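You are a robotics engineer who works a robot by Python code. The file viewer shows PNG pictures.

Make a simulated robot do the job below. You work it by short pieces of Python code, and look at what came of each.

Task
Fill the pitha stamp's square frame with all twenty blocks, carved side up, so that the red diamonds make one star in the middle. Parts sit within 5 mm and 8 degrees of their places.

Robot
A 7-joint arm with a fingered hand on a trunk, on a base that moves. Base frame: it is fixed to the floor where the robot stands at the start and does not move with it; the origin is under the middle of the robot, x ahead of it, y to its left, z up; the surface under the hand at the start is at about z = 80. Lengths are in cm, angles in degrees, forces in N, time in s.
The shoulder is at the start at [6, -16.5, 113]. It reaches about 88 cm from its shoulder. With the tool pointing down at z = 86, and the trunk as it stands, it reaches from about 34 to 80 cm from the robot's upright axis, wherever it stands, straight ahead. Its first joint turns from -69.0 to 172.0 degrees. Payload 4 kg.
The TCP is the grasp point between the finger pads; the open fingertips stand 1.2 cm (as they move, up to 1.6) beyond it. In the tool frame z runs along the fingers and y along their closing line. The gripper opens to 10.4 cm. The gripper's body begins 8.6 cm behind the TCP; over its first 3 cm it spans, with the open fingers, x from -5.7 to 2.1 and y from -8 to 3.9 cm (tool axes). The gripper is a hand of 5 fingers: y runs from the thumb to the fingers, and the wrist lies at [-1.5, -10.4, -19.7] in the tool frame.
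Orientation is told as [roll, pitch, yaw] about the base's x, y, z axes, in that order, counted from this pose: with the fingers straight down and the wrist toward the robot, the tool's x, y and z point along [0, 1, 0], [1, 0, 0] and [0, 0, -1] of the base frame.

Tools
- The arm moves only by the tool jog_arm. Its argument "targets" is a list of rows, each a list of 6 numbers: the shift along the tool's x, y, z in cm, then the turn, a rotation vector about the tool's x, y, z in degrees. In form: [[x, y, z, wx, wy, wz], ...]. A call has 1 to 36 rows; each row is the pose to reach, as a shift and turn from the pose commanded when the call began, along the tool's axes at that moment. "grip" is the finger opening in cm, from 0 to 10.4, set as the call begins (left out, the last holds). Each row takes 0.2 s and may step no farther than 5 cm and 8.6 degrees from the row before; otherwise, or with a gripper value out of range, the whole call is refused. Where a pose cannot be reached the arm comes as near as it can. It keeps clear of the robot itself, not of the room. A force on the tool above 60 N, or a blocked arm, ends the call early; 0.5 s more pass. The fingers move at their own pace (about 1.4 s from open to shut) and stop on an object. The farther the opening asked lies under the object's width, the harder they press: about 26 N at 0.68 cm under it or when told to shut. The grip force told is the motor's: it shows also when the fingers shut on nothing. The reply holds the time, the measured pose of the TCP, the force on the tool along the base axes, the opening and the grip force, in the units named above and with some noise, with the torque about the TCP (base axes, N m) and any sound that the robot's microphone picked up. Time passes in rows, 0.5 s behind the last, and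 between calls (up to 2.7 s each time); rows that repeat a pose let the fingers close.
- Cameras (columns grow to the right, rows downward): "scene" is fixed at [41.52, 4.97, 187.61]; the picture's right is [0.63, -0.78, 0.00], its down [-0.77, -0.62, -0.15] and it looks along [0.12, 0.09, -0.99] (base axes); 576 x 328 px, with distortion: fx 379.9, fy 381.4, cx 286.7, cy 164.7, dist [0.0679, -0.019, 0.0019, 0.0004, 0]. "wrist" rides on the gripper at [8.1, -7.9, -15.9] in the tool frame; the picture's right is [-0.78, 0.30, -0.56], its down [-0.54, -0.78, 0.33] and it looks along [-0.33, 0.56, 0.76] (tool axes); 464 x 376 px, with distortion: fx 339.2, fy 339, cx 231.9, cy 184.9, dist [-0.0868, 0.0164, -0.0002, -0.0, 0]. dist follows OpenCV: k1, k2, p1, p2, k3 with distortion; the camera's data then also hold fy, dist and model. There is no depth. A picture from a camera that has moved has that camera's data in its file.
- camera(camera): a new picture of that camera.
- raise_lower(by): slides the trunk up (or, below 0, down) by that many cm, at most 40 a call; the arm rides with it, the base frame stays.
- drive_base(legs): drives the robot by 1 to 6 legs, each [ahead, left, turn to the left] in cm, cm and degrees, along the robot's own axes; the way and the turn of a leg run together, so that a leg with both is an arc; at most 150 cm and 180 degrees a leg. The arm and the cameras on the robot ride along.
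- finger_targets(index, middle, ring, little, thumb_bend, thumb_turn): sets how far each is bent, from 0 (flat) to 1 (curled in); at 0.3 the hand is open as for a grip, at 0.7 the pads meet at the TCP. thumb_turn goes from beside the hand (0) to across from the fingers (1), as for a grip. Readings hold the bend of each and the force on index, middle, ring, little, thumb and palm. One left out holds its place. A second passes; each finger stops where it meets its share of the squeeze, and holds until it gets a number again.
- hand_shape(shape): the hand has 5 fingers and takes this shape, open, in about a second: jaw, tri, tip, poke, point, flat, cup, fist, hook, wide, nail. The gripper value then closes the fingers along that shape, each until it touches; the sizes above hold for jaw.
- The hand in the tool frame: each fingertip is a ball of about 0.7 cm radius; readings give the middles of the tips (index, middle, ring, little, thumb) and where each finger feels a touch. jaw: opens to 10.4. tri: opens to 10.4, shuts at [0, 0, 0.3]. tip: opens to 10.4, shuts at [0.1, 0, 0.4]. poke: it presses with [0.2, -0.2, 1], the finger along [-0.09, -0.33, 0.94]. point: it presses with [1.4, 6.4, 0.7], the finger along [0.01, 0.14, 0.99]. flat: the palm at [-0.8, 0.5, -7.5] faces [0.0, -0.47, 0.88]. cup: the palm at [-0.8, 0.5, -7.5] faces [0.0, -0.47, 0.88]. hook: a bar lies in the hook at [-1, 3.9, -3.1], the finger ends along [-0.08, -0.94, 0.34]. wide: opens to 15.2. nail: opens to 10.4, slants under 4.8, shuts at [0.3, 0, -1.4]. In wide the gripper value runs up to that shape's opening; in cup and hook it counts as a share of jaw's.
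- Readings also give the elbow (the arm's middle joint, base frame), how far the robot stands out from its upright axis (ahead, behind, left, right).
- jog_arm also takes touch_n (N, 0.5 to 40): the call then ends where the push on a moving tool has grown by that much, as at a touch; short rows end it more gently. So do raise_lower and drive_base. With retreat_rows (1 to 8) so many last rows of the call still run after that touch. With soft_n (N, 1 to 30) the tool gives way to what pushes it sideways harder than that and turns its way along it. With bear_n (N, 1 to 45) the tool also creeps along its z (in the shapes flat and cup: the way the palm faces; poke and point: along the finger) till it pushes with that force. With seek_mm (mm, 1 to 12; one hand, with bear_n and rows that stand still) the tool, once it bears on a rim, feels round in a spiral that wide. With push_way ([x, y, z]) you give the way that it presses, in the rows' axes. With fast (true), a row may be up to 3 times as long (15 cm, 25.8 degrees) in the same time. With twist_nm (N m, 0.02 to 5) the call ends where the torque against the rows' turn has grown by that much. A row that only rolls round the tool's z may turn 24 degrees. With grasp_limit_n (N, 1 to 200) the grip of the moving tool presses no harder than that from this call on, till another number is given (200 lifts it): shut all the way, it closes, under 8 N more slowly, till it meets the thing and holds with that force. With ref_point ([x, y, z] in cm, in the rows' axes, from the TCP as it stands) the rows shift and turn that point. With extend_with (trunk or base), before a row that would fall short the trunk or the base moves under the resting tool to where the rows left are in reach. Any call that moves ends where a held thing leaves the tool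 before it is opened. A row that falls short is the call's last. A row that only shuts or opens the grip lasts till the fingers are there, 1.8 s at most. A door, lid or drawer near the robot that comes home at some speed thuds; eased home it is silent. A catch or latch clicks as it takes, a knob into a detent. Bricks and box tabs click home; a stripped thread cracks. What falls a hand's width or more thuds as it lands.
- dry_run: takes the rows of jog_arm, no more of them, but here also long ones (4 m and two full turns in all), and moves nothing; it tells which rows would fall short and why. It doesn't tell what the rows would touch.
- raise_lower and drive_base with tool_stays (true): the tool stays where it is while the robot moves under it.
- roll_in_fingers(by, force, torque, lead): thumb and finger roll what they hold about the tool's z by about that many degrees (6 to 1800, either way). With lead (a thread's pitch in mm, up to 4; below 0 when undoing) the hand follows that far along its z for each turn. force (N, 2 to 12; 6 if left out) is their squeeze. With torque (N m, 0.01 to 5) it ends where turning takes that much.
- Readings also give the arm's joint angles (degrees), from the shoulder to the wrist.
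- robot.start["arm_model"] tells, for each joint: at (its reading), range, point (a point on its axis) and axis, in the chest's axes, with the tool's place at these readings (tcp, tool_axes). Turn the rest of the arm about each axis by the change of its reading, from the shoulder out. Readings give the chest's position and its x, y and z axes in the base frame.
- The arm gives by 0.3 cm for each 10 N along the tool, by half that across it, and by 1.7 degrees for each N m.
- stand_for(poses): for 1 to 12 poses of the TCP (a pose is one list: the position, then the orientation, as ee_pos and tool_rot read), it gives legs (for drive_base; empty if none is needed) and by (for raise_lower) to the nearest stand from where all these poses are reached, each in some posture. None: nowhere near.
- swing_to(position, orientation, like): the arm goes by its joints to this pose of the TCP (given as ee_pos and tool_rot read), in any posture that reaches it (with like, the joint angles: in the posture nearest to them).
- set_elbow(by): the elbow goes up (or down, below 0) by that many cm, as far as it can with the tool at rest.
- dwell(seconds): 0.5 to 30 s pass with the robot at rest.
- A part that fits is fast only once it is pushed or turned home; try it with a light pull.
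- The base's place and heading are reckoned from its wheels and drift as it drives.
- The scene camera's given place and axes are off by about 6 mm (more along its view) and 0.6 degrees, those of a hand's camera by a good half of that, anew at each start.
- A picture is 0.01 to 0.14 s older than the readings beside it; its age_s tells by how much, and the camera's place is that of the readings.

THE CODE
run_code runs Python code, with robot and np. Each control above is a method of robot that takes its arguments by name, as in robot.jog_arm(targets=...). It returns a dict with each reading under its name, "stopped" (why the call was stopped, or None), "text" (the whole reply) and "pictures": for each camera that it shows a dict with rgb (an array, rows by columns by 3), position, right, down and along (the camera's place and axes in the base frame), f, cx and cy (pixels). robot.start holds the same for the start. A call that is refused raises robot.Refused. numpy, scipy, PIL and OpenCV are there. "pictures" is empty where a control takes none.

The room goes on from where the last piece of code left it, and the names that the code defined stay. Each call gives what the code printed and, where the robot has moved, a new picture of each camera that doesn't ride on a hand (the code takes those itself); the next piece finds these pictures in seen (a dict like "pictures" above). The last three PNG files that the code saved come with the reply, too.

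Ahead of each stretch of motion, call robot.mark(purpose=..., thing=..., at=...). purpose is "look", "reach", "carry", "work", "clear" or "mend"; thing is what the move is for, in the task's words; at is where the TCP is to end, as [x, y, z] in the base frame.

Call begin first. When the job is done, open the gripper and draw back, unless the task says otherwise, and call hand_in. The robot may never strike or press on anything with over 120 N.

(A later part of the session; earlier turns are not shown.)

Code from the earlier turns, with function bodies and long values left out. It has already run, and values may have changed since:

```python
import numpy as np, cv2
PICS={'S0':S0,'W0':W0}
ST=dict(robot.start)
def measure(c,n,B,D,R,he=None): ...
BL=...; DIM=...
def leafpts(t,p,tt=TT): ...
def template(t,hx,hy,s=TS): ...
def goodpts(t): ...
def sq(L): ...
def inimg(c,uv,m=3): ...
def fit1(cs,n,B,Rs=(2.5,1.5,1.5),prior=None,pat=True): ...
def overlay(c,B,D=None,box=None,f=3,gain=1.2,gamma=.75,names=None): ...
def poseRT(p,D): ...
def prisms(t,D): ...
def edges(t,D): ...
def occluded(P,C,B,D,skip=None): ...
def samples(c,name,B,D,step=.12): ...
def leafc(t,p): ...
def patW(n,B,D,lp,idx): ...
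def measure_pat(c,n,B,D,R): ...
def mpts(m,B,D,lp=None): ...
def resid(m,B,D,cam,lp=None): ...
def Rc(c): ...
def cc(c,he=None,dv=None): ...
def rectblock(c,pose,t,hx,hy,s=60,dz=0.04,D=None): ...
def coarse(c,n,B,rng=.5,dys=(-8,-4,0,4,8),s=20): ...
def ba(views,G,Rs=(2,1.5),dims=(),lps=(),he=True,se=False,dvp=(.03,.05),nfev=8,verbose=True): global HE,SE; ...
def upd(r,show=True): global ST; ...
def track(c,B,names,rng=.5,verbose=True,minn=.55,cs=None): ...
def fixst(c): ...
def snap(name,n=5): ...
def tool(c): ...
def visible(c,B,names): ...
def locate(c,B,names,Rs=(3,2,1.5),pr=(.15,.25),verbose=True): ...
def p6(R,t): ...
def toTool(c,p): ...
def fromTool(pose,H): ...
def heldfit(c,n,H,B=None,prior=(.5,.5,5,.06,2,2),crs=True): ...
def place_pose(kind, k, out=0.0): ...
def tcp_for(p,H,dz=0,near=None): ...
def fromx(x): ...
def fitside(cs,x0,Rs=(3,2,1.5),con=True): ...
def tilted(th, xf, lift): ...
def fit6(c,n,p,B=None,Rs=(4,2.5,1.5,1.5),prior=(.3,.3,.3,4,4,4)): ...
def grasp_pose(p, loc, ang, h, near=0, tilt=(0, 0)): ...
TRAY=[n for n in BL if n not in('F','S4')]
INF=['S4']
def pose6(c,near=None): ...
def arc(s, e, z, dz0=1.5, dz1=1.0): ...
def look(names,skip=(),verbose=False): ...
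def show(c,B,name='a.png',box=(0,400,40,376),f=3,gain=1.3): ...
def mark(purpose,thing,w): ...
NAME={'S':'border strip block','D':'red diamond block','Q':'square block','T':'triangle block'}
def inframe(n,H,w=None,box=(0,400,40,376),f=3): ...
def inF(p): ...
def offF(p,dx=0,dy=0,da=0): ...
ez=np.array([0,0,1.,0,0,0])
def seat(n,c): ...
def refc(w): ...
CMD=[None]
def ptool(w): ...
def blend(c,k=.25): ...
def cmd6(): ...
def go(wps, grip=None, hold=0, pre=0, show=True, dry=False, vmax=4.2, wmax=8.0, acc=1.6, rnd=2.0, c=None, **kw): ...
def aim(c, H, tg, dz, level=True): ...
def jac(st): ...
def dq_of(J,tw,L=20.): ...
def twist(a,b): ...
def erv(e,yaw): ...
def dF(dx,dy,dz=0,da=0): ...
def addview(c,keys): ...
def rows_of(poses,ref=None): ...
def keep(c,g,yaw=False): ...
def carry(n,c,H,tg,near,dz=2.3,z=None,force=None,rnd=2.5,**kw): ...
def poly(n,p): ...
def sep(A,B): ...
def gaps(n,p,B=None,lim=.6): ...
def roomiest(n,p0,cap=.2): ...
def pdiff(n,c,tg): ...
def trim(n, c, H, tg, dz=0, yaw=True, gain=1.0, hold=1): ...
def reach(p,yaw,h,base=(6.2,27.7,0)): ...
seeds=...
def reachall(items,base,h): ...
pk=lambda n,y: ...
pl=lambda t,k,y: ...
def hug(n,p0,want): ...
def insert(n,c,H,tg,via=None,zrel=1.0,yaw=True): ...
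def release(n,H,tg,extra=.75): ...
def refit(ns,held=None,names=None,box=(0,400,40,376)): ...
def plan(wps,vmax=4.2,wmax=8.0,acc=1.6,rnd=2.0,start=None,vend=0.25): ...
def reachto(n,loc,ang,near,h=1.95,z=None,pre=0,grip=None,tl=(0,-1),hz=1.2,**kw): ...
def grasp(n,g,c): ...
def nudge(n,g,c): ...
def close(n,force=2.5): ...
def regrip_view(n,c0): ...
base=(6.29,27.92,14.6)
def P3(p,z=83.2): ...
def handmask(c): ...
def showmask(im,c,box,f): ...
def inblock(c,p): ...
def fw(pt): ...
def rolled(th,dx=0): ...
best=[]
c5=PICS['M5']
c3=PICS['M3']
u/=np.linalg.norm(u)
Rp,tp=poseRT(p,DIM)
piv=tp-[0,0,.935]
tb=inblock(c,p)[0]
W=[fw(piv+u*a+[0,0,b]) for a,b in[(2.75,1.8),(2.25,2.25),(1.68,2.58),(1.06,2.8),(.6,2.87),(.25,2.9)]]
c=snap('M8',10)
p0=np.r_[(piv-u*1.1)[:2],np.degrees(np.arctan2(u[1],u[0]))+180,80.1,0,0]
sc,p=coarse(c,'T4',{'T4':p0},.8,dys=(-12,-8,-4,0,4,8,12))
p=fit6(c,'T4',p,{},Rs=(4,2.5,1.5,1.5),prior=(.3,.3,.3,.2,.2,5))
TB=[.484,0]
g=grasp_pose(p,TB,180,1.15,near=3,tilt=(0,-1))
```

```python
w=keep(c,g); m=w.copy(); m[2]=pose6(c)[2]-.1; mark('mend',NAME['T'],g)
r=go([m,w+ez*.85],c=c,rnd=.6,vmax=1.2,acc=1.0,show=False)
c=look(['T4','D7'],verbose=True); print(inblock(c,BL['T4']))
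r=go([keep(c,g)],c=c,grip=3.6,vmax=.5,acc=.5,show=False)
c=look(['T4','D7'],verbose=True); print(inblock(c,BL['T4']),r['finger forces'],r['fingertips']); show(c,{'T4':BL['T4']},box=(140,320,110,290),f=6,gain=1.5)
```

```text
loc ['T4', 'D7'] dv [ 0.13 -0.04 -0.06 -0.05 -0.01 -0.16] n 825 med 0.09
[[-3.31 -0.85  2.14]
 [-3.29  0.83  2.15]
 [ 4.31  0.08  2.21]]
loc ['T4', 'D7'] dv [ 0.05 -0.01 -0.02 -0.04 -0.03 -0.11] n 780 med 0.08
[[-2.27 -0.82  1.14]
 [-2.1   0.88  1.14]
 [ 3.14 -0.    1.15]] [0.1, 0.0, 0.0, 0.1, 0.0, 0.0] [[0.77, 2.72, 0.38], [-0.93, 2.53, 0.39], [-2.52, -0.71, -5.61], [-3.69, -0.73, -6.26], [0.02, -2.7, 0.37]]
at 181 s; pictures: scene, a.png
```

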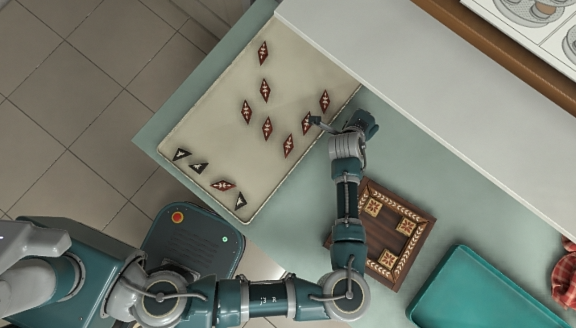

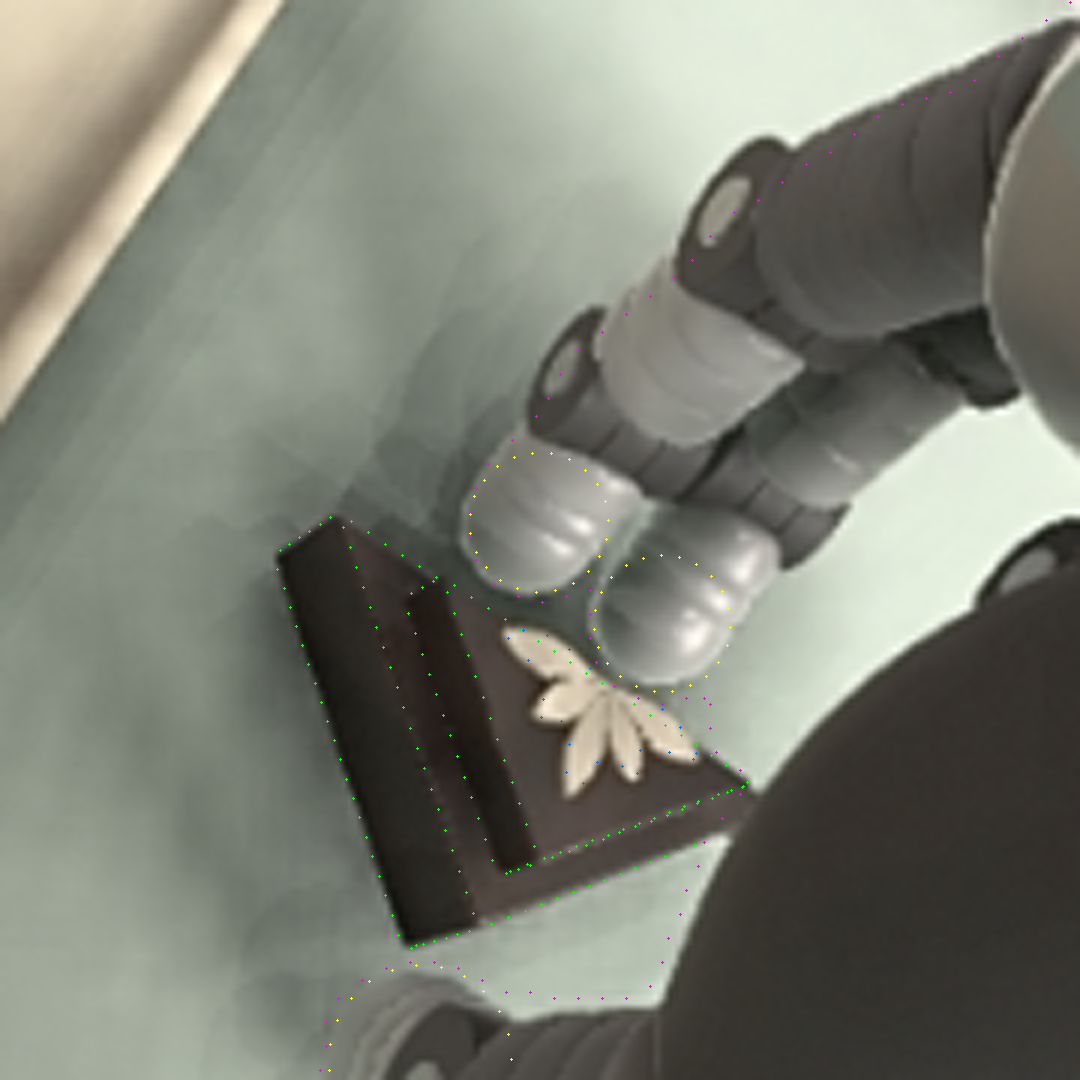

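```python
def close(n,force=2.5):
    r=upd(robot.jog_arm(targets=[[0]*6]*3,grip=0,grasp_limit_n=force)); print(r['finger forces'])
    c=look(TRAY,skip=[n]); o=track(c,BL,[n]); Bv={k:BL[k] for k in TRAY}
    if len(BL[n])==6: o[n][3:]=BL[n][3:]
    p=fit6(c,n,o[n],Bv,Rs=(1.5,1.5),prior=(.3,.3,.05,2,2,2)); H=toTool(c,p); print('tips in block',inblock(c,p).tolist(),'H',H[1].round(3)); Bv[n]=p; c['B']=Bv; show(c,Bv,box=(140,320,110,290),f=6,gain=1.5)
    return c,H
c,H=close('T4',3.0)
```

```text
t 182.3 pos [74.29, 6.45, 81.66] rot [-0.2, -0.2, 2.9] F [0.3, -0.5, 0.2] gap 2.48 gf 2.5 ff [1.3, 3.0] tips [[0.9, 1.9, 0.42], [0.04, -2.2, 0.31]] touch [[0.93, 1.41, 0.37], [-0.86, 1.26, 0.43], None, None, [0.02, -1.51, 0.27]] cam [  8.19  -7.74 -15.87] stop None 
[1.3, 1.8, 0.1, 0.0, 3.0, 0.1]
T4 0.86 [  74.81    6.5  -178.29   80.07   -0.2     0.22] d [-0.11 -0.02 -0.42 -0.05 -0.22  0.22] (231, 0.09)
fit6 T4 [-0.02  0.01 -0.01  0.03 -0.21  0.02] 231 0.08
tips in block [[-1.58, -0.93, 1.09], [-1.61, 0.81, 1.13], [2.51, 0.01, 1.21]] H [0.006 0.308 1.515]
at 182 s; pictures: scene, a.png
```

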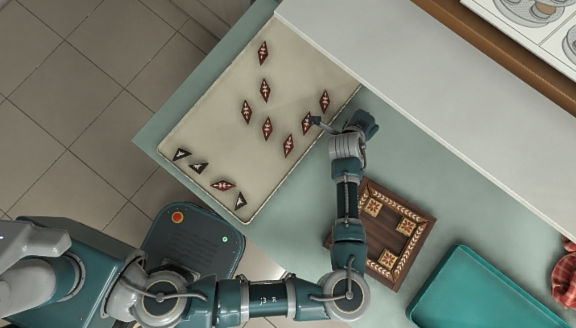

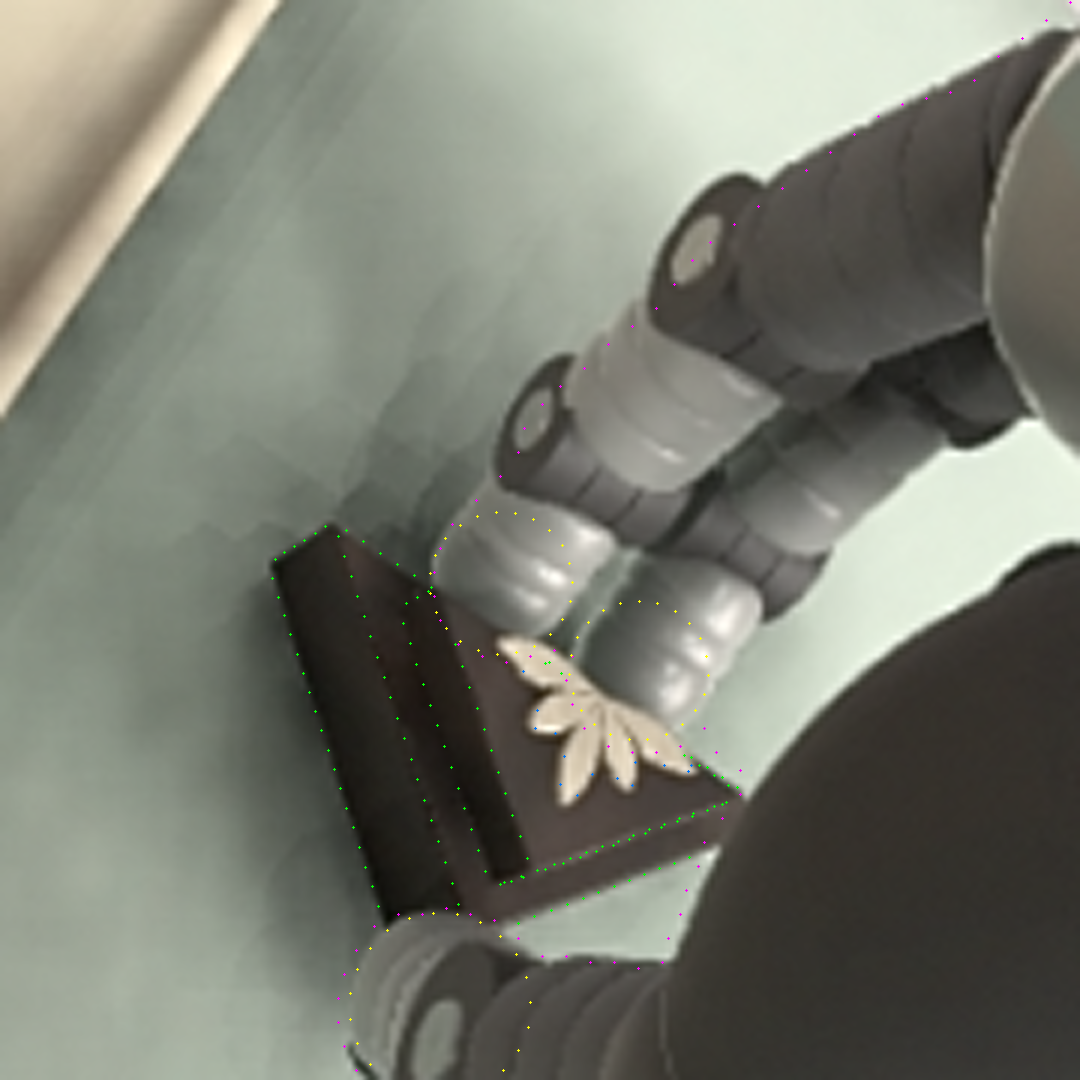

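```python
tg=hug('T4',place_pose('T',0),{'S4':.12}); print(tg,inF(tg),gaps('T4',tg))
c,H=carry('T4',c,H,offF(tg,-.1,0),7,dz=2.55,z=86.0); print(pdiff('T4',c,tg),gaps('T4',c['B']['T4']))
```

```text
[ 62.49216091 -16.09863678 187.47230626] [6.28, 0.0, 180.0, 0.0, 0.0, 0.0] {'S4': 0.12, 'Q1': 0.307, 'Q2': 0.268}
t 185.3 pos [62.24, -16.17, 85.43] rot [-0.4, 0.3, 8.8] F [-0.3, -0.1, 0.1] gap 2.57 gf 3.2 ff [1.5, 3.1] tips [[0.82, 2.0, 0.42], [0.08, -2.18, 0.35]] touch [[0.98, 1.45, 0.43], [-0.88, 1.28, 0.37], None, None, [-0.02, -1.51, 0.25]] cam [  8.13  -8.02 -15.78] stop None 
   rows 13 q [65.0, 100.1, -82.6, 92.1, 95.3, -35.8, -3.5] elbow [21.12, -20.01, 114.66] chest z 112.97 []
loc ['F', 'S4', 'S1', 'Q1', 'Q2'] dv [ 0.11  0.   -0.04 -0.03 -0.04  0.17] n 1582 med 0.16
fit6 T4 [-0.03 -0.03  0.02 -0.98  0.19  0.74] 239 0.07
score 0.88 pose [6.27, -0.09, 178.12, 2.6, 1.08, -0.48] tips [[-1.67, -0.93, 1.09], [-1.67, 0.73, 1.1], [2.46, 0.05, 1.13]] slip [-0.03  -0.034 -0.022] [ 0.3 -0.9  2.3]
arm err [ 0.14 -0.04  0.03 -0.12  0.21  0.39]
[-0.00661924  0.08665844  1.87559528] {'S4': 0.036, 'Q1': 0.459, 'Q2': 0.147}
at 185 s; pictures: scene, a.png
```

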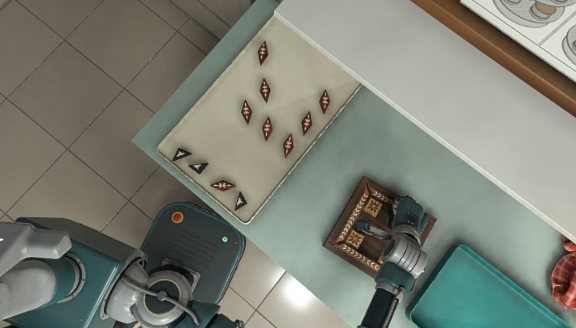

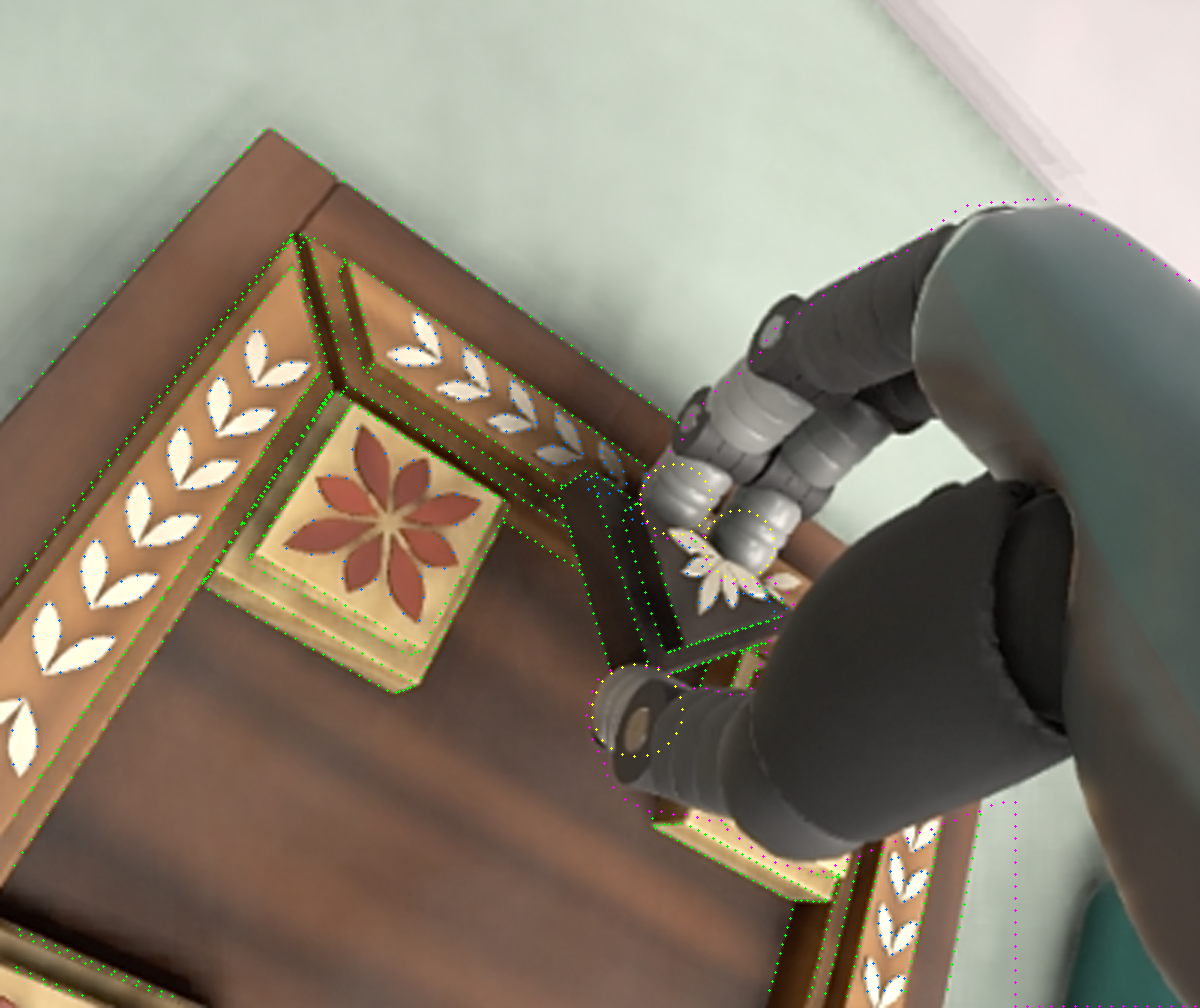

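```python
tg=hug('T4',place_pose('T',0),{'S4':.15}); c,H=trim('T4',c,H,tg,dz=-.62)
```

```text
t 185.9 F [0.4, -0.4, 0.1] ff [1.5, 3.3] gap 2.57 step [-0.04  0.07 -0.62  0.    0.    1.88]
loc ['F', 'S4', 'S1', 'Q1', 'Q2'] dv [ 0.05  0.01 -0.04  0.05  0.02  0.19] n 1646 med 0.15
fit6 T4 [-0.   -0.    0.   -0.09  0.02  0.2 ] 244 0.06
score 0.89 pose [6.3, 0.08, 179.88, 1.91, 0.82, -0.1] tips [[-1.68, -0.92, 1.09], [-1.67, 0.74, 1.1], [2.46, 0.04, 1.13]] slip [-0.002 -0.004 -0.003] [ 0.  -0.1 -0.2]
arm err [ 0.03  0.09 -0.07  0.32 -0.44 -0.32]
gaps {'S4': 0.101, 'Q1': 0.263, 'Q2': 0.349} off [-0.03 -0.09  0.12]
at 186 s; pictures: scene, a.png
```

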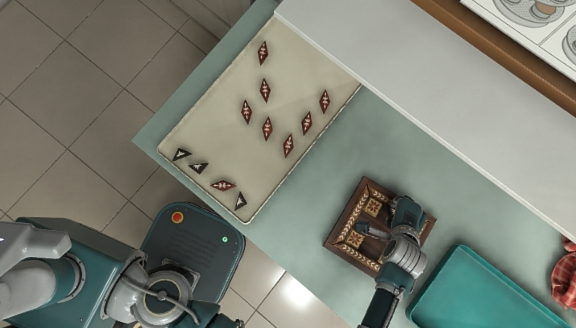

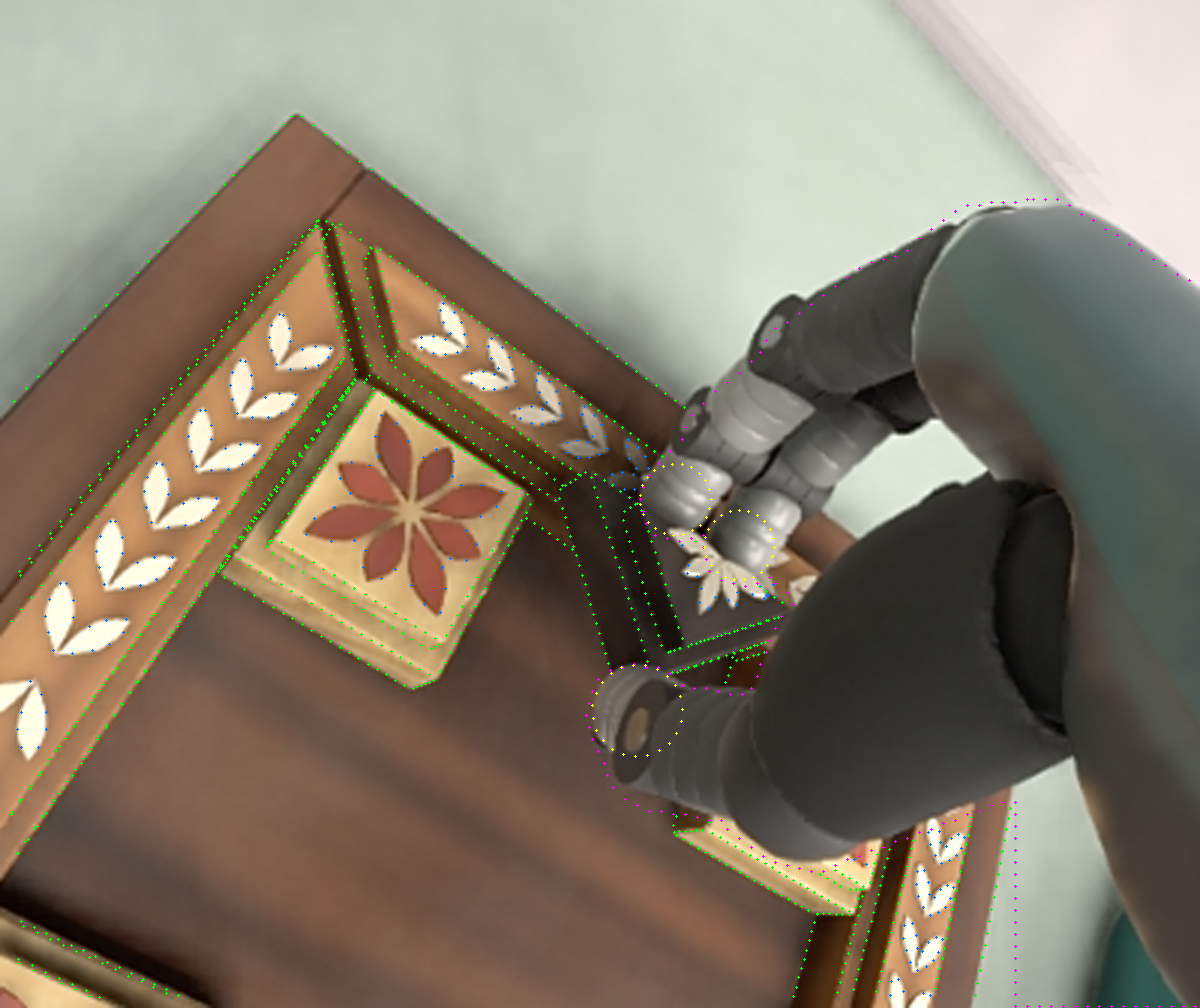

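```python
tg=hug('T4',place_pose('T',0),{'S4':.17}); c,H=trim('T4',c,H,tg,dz=-.03,yaw=False,hold=0)
mark('clear',NAME['T'],cmd6()); c=release('T4',H,tg,extra=1.15); print(ST['finger_gap'],ST['fingertips'])
```

```text
t 186.7 F [-1.3, 0.2, -0.7] ff [1.5, 3.1] gap 2.57 step [-0.05 -0.1  -0.03  0.    0.    0.  ]
loc ['F', 'S4', 'S1', 'Q1', 'Q2', 'Q3'] dv [ 0.06  0.01  0.01  0.08 -0.04  0.12] n 1721 med 0.15
fit6 T4 [-0.    0.01  0.01  0.05 -0.1   0.05] 246 0.07
score 0.89 pose [6.18, 0.04, 179.94, 1.83, 0.8, -0.05] tips [[-1.68, -0.92, 1.07], [-1.67, 0.75, 1.08], [2.45, 0.05, 1.12]] slip [ 0.007 -0.001 -0.013] [-0.1  0.  -0.1]
arm err [-0.05  0.04 -0.07 -0.02  0.06  0.01]
gaps {'S4': 0.218, 'Q1': 0.264, 'Q2': 0.311} off [ 0.06 -0.04  0.06]
fit6 T4 [-0.06  0.02  0.11 -0.4  -0.07  0.01] 341 0.08
t 187.4 landed 0.95 [6.07, -0.19, 175.5, 0.0, 0.0, 0.0] (335, 0.1) 6dof [6.02, -0.15, 175.51, 0.11, 0.4, 0.05] gaps {'S4': 0.114, 'Q1': 0.575, 'Q2': 0.018} ff [0.1, 0.0] []
2.75 [[0.84, 2.2, 0.37], [-0.88, 2.15, 0.43], [-2.51, -0.56, -6.19], [-3.75, -0.73, -6.71], [0.14, -2.36, 0.27]]
at 187 s; pictures: scene, a.png
```

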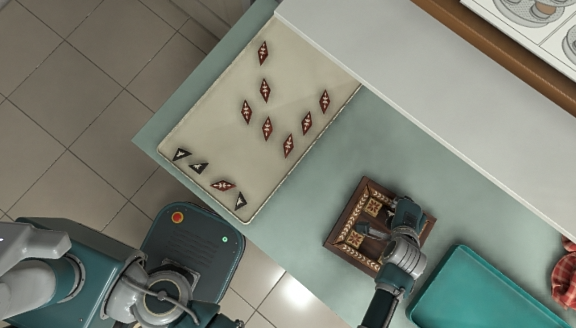

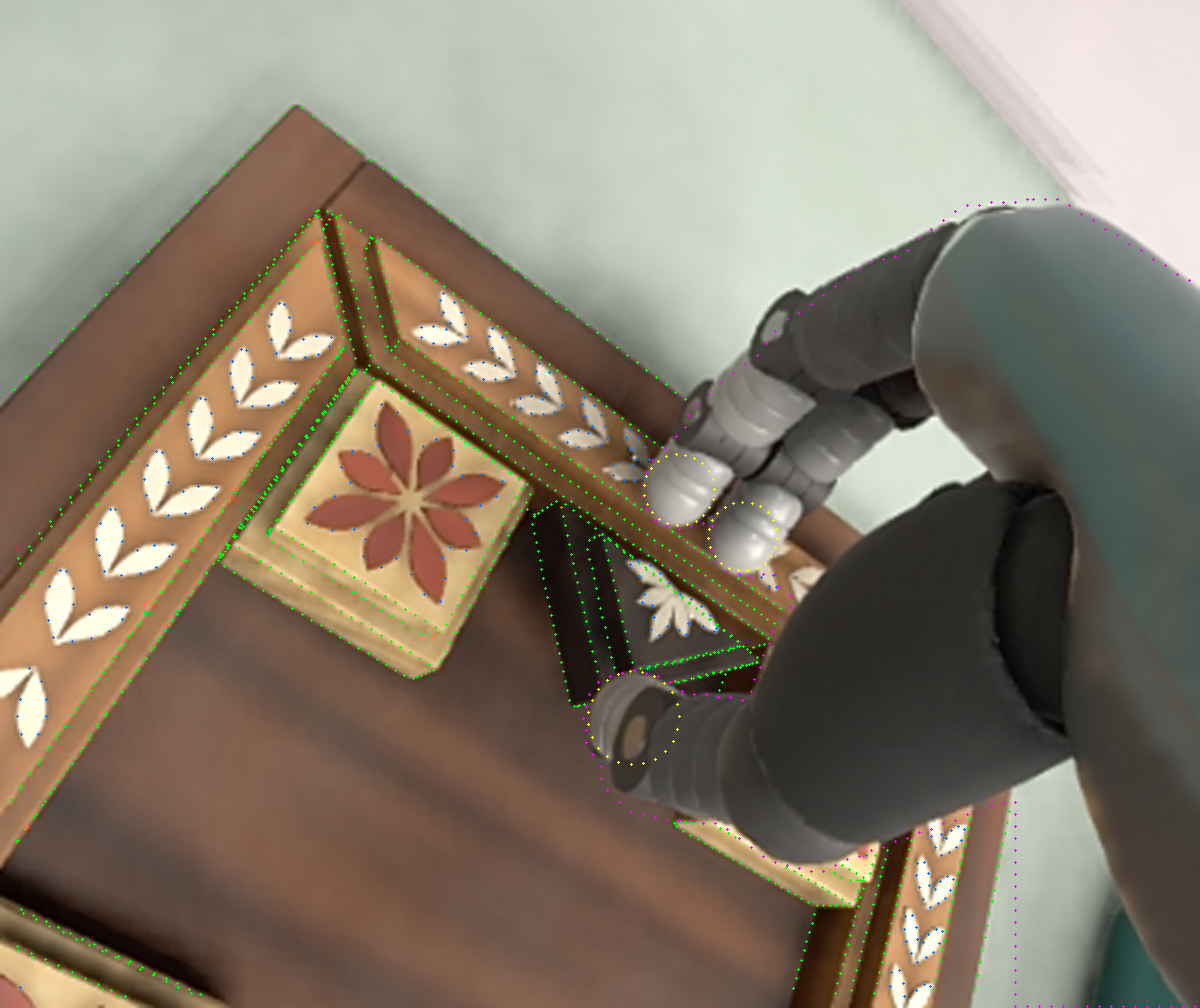

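```python
def stand(poses):
    r=robot.stand_for(poses=[[float(v) for v in p] for p in poses]); return r['text'].split('fingertips')[0][:400]
def PP(p,y,z=83.0): return [p[0],p[1],z,0,0,(y+180)%360-180]
A={'T1':PP(BL['T1'],61),'T2':PP(BL['T2'],-133),'T3':PP(BL['T3'],-66),'k1':PP(place_pose('T',1),-82.5,84.5),'k2':PP(place_pose('T',2),7.5,84.5),'k3':PP(place_pose('T',3),97.5,84.5)}
for k_,v in A.items(): print(k_,stand([v]))
print('all',stand(list(A.values())))
print(np.degrees(seeds).round())
```

```text
T1 legs: []
by: 0.0
T2 legs: []
by: 0.0
T3 legs: [[0.0, -7.5, 0.0]]
by: 0.0
k1 legs: []
by: 0.0
k2 legs: []
by: 0.0
k3 legs: [[0.0, -15.0, 0.0]]
by: 0.0
all legs: [[0.0, -15.0, 0.0]]
by: 0.0
[[ 80.  40. -95. 120.  40. -85.  90.]
 [ 80.  70. -90.  90.  70. -60.  10.]
 [ 83.  68. -94.  73. 128. -82. -98.]
 [ 78.  74. -89.  88.  49. -86. 102.]]
at 187 s; pictures: scene
```

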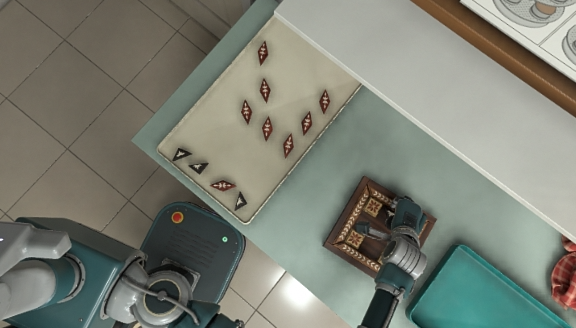

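```python
items=[('T3',P3(BL['T3'],82.2),114),('T2',P3(BL['T2'],82.2),47),('T1',P3(BL['T1']),61),('T1hi',P3(BL['T1'],87),61),('T2hi',P3(BL['T2'],86),47),('D8',P3(BL['D8']),61.5),('D8hi',P3(BL['D8'],87),61.5),('D8',P3(BL['D8']),-118.5),('k1',P3(place_pose('T',1),84.5),97.5),('k2',P3(place_pose('T',2),84.5),7.5),('k3',P3(place_pose('T',3),84.5),-82.5)]
it2=[('D%d'%i,P3(BL['D%d'%i]),BL['D%d'%i][2]-67.5) for i in range(1,8)]+[('k%d'%k,P3(place_pose('D',k),84.5),(-37.5+45*k+90)%180-90) for k in range(8)]
for h in(113,119,122,125,128): print(h,reachall(items,base,h)); print('    ',reachall(it2,base,h))
```

```text
113 T3@114:131 T2@47:NO T1@61:139 T1hi@61:NO T2hi@47:NO D8@61:NO D8hi@61:NO D8@-118:122 k1@97:72 k2@7:106 k3@-82:95
     D1@-37:49 D2@-22:93 D3@-21:109 D4@-34:114 D5@-41:117 D6@-42:100 D7@-32:82 k0@-37:106 k1@7:103 k2@52:88 k3@-82:112 k4@-37:112 k5@7:93 k6@52:65 k7@-82:95
119 T3@114:126 T2@47:140 T1@61:134 T1hi@61:137 T2hi@47:NO D8@61:NO D8hi@61:NO D8@-118:117 k1@97:68 k2@7:102 k3@-82:91
     D1@-37:43 D2@-22:88 D3@-21:105 D4@-34:110 D5@-41:113 D6@-42:95 D7@-32:77 k0@-37:102 k1@7:99 k2@52:84 k3@-82:108 k4@-37:108 k5@7:89 k6@52:61 k7@-82:91
122 T3@114:123 T2@47:136 T1@61:130 T1hi@61:134 T2hi@47:NO D8@61:138 D8hi@61:NO D8@-118:114 k1@97:65 k2@7:100 k3@-82:88
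     D1@-37:38 D2@-22:86 D3@-21:102 D4@-34:107 D5@-41:110 D6@-42:93 D7@-32:74 k0@-37:100 k1@7:97 k2@52:82 k3@-82:106 k4@-37:106 k5@7:87 k6@52:58 k7@-82:89
125 T3@114:119 T2@47:132 T1@61:126 T1hi@61:131 T2hi@47:137 D8@61:134 D8hi@61:139 D8@-118:111 k1@97:62 k2@7:96 k3@-82:85
     D1@-37:31 D2@-22:82 D3@-21:99 D4@-34:103 D5@-41:107 D6@-42:89 D7@-32:71 k0@-37:97 k1@7:94 k2@52:78 k3@-82:103 k4@-37:103 k5@7:84 k6@52:54 k7@-82:86
128 T3@114:115 T2@47:127 T1@61:122 T1hi@61:127 T2hi@47:133 D8@61:129 D8hi@61:135 D8@-118:107 k1@97:57 k2@7:93 k3@-82:82
     D1@-37:19 D2@-22:78 D3@-21:95 D4@-34:100 D5@-41:103 D6@-42:86 D7@-32:67 k0@-37:93 k1@7:90 k2@52:75 k3@-82:99 k4@-37:99 k5@7:80 k6@52:49 k7@-82:82
at 187 s; pictures: none, as the robot has not moved
```

```python
z0_=ST['chest position'][2]; mark('reach',NAME['T'],cmd6()+ez*12)
r=upd(robot.raise_lower(by=12)); print(r['chest position'],r['elbow'],r['joint angles'])
CMD[0]=(CMD[0][0]+[0,0,12],CMD[0][1]); c=look(['F']+INF,verbose=True); print(pose6(c)-cmd6()); blend(c,.5)
B={k:BL[k] for k in ['F']+INF}; track(c,B,INF); show(c,B)
g=grasp_pose(BL['T3'],TB,180,1.15,near=114,tilt=(0,-1)); b=g+ez*3.5; print(g); go([b,g+ez*2],dry=True,rnd=2.5)
```

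```text
t 189.5 pos [62.11, -16.04, 96.57] rot [0.0, -0.1, 10.3] F [0.2, -0.2, 0.1] gap 2.93 gf 0.0 ff [0.0, 0.0] tips [[0.84, 2.2, 0.37], [0.07, -2.34, 0.27]] touch None cam [  8.14  -8.01 -15.81] stop None 
[6.35, 27.35, 124.81] [21.31, -20.26, 126.17] [71.0, 99.9, -88.7, 91.6, 96.9, -35.4, -6.9]
loc ['F', 'S4', 'S1', 'Q1', 'Q2', 'Q3', 'T4'] dv [ 0.11 -0.05 -0.08  0.01 -0.01  0.16] n 2932 med 0.13
[ 0.09128373  0.03860322 -0.16277895  0.20450417 -0.28590066 -0.07284775]
S4 0.89 [ 64.68 -15.86   7.4 ] d [-0.01  0.01 -0.08] (742, 0.13)
S1 0.86 [55.11 -8.57 97.45] d [ 0.    0.01 -0.02] (534, 0.09)
S3 0.83 [ 57.36 -25.3  -82.44] d [ 0.01 -0.    0.32] (310, 0.08)
S2 not seen -1.0
Q1 0.94 [ 60.6  -11.14   7.65] d [ 0.01 -0.02 -0.01] (491, 0.09)
Q2 0.93 [ 62.1  -21.38   7.01] d [-0.   -0.03 -0.55] (431, 0.11)
Q4 not seen -1.0
Q3 0.83 [ 50.58 -12.46   7.02] d [ 0.02  0.01 -0.56] (162, 0.11)
T4 0.96 [ 62.3  -16.29 183.17] d [-0.01  0.02  0.2 ] (395, 0.09)
[ 38.73945048  17.73132189  82.16458225   0.          -1.         114.24011016]
18 every row is in reach
at 190 s; pictures: scene, a.png
```

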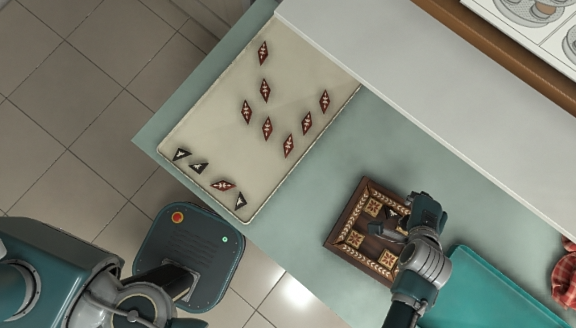

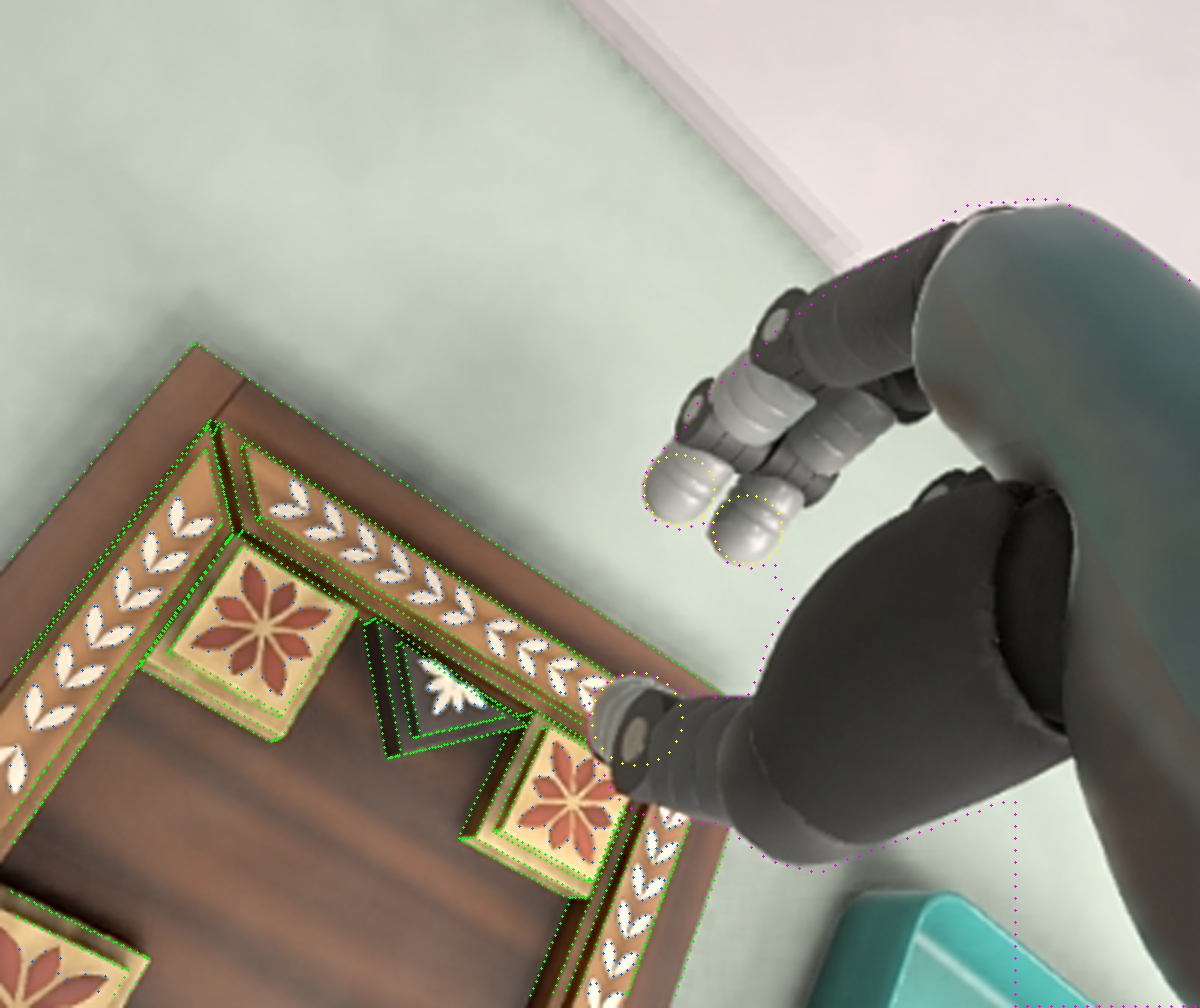

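```python
def arrive(n,wps,grip,**kw):
    assert go(wps,dry=True,rnd=2.5,wmax=kw.get('wmax',8))
    r=go(wps,grip=grip,hold=0,rnd=2.5,**kw); assert not r['stopped']
    c=look(TRAY,verbose=True); BL.update(track(c,BL,[n])); print('arm err',(pose6(c)-cmd6()).round(2),inblock(c,BL[n]).tolist()); blend(c)
    show(c,{k:BL[k] for k in TRAY}); return c
mark('reach',NAME['T'],g); c=arrive('T3',[g+ez*4.0,g+ez*2.1],3.6)
g=grasp_pose(BL['T3'],TB,180,1.15,near=114,tilt=(0,-1)); print(g,pose6(c))
```

```text
18 every row is in reach
t 193.6 pos [38.7, 17.76, 84.37] rot [0.3, -1.0, 114.3] F [0.5, 0.4, 0.4] gap 3.27 gf 0.0 ff [0.0, 0.0] tips [[0.85, 2.48, 0.36], [-0.04, -2.42, 0.34]] touch None cam [  8.15  -7.87 -15.7 ] stop None 
   rows 18 q [64.8, 76.6, -105.5, 121.5, 103.9, -40.6, -74.4] elbow [32.92, -16.04, 120.48] chest z 125.34 []
loc ['T1', 'T3'] dv [ 0.07  0.08 -0.02 -0.04  0.04  0.06] n 429 med 0.13
T3 0.95 [ 38.56  18.11 -65.89] d [-0.   -0.01 -0.13] (349, 0.16)
arm err [ 0.05  0.12 -0.05  0.25  0.14  0.16] [[-2.16, -0.76, 3.23], [-2.17, 0.98, 3.13], [2.74, 0.15, 3.17]]
[ 38.73408956  17.72335406  82.16458225   0.          -1.         114.10756004] [ 38.78890484  17.85180145  84.21093494   0.24948234  -0.86391802 114.39701748]
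at 194 s; pictures: scene, a.png
```

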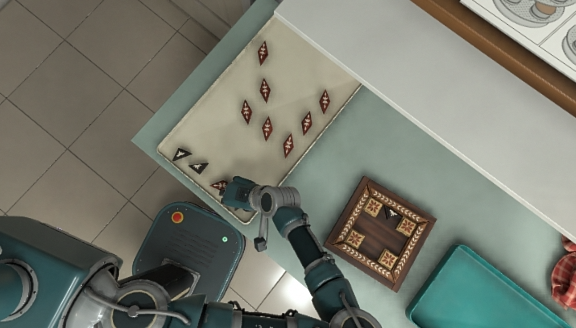

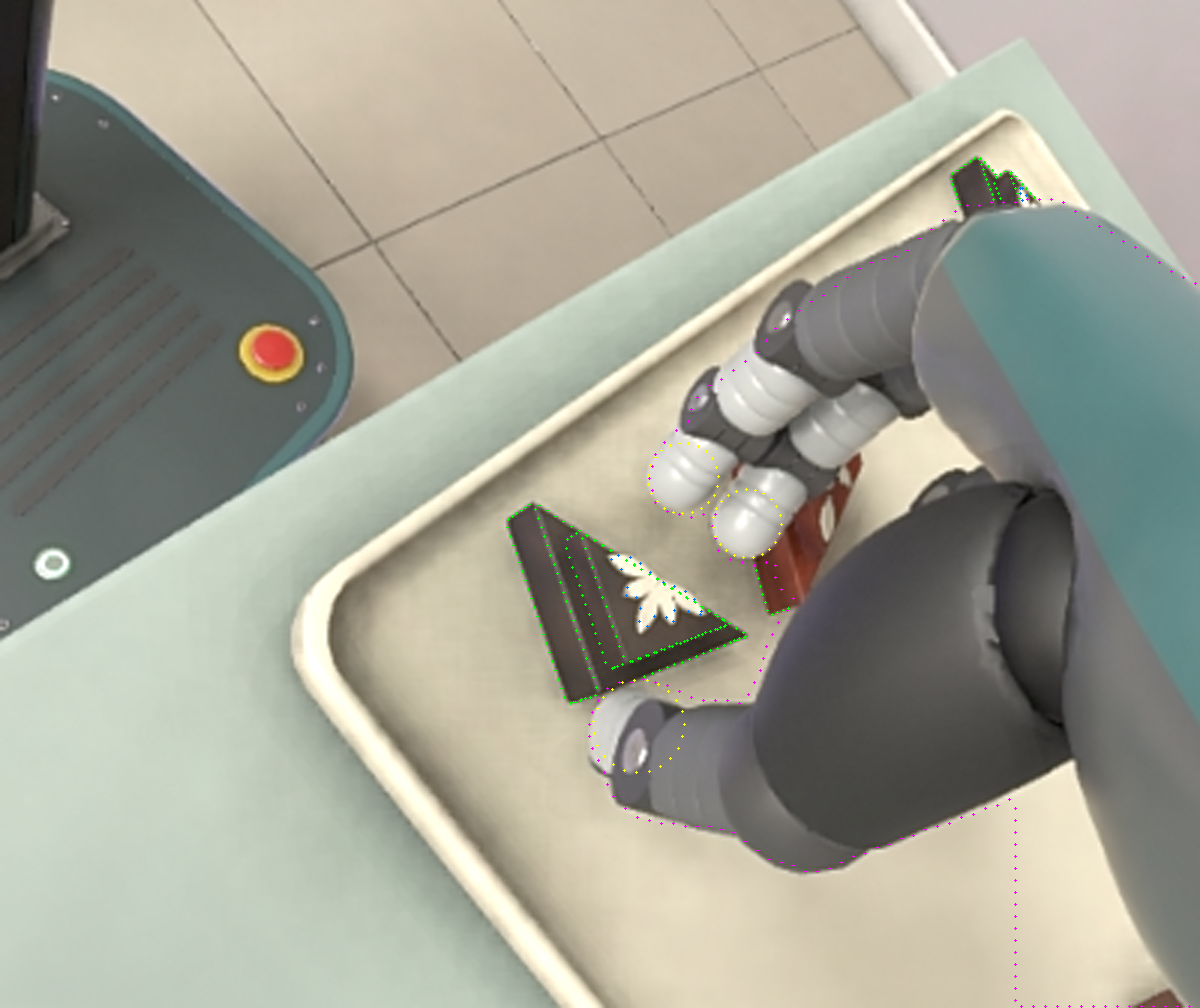

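```python
c=grasp('T3',g,c)
```

```text
before closing [[-2.24, -0.81, 1.06], [-2.25, 0.93, 0.97], [2.66, 0.1, 1.0]] ff [0.1, 0.0] err [-0.03  0.18 -0.12  0.04 -0.05 -0.  ] dv [ 0.04 -0.04 -0.02 -0.07  0.07  0.05]
at 195 s; pictures: scene, a.png
```

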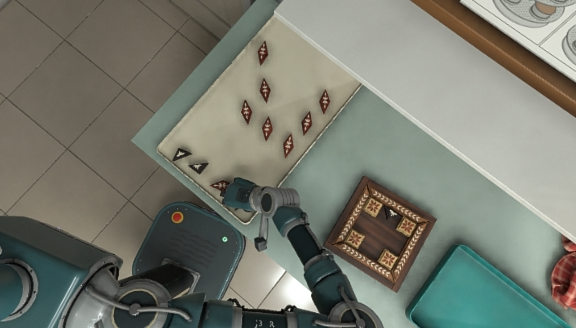

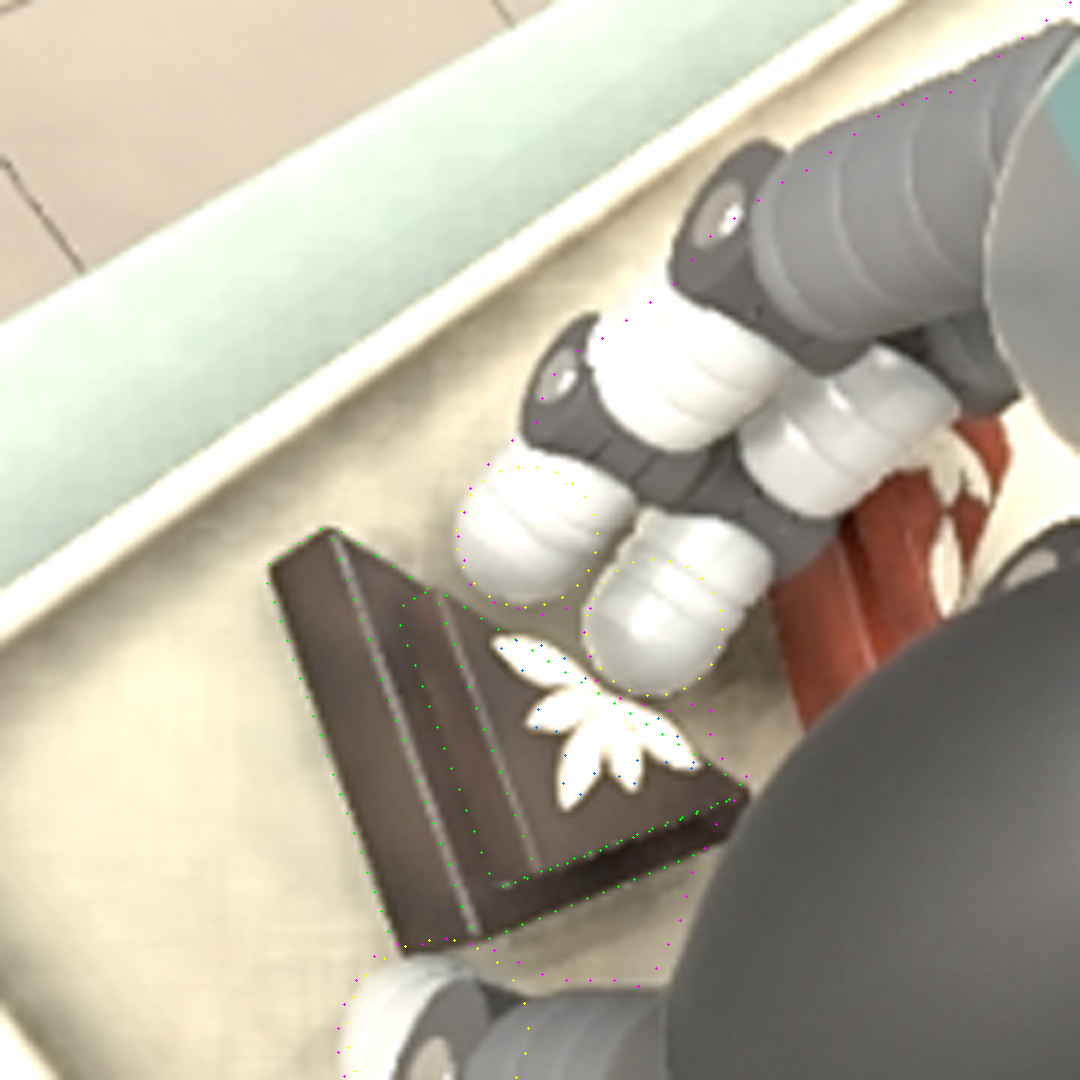

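```python
c=nudge('T3',g,c); c,H=close('T3',3.0)
```

```text
nudged [[-2.04, -0.98, 1.25], [-2.05, 0.76, 1.16], [2.86, -0.07, 1.2]] ff [0.0, 0.0] err [-0.1  -0.07  0.07 -0.2   0.1  -0.1 ]
t 197.0 pos [38.66, 17.61, 82.19] rot [0.3, -1.0, 114.3] F [-0.2, 0.6, 0.0] gap 2.34 gf 3.2 ff [1.5, 3.8] tips [[0.79, 2.01, 0.4], [0.0, -1.97, 0.37]] touch [[0.81, 1.47, 0.41], [-0.73, 1.38, 0.45], None, None, [-0.11, -1.42, 0.26]] cam [  8.19  -7.89 -15.99] stop None 
[1.5, 2.4, 0.1, 0.0, 3.8, 0.0]
T3 0.9 [ 38.56  18.02 -66.81] d [ 0.   -0.09 -0.91] (234, 0.18)
fit6 T3 [ 0.   -0.    0.03  0.46 -0.38  0.02] 235 0.15
tips in block [[-1.54, -0.89, 1.21], [-1.54, 0.68, 1.09], [2.42, -0.03, 1.19]] H [-0.088  0.442  1.581]
at 197 s; pictures: scene, a.png
```

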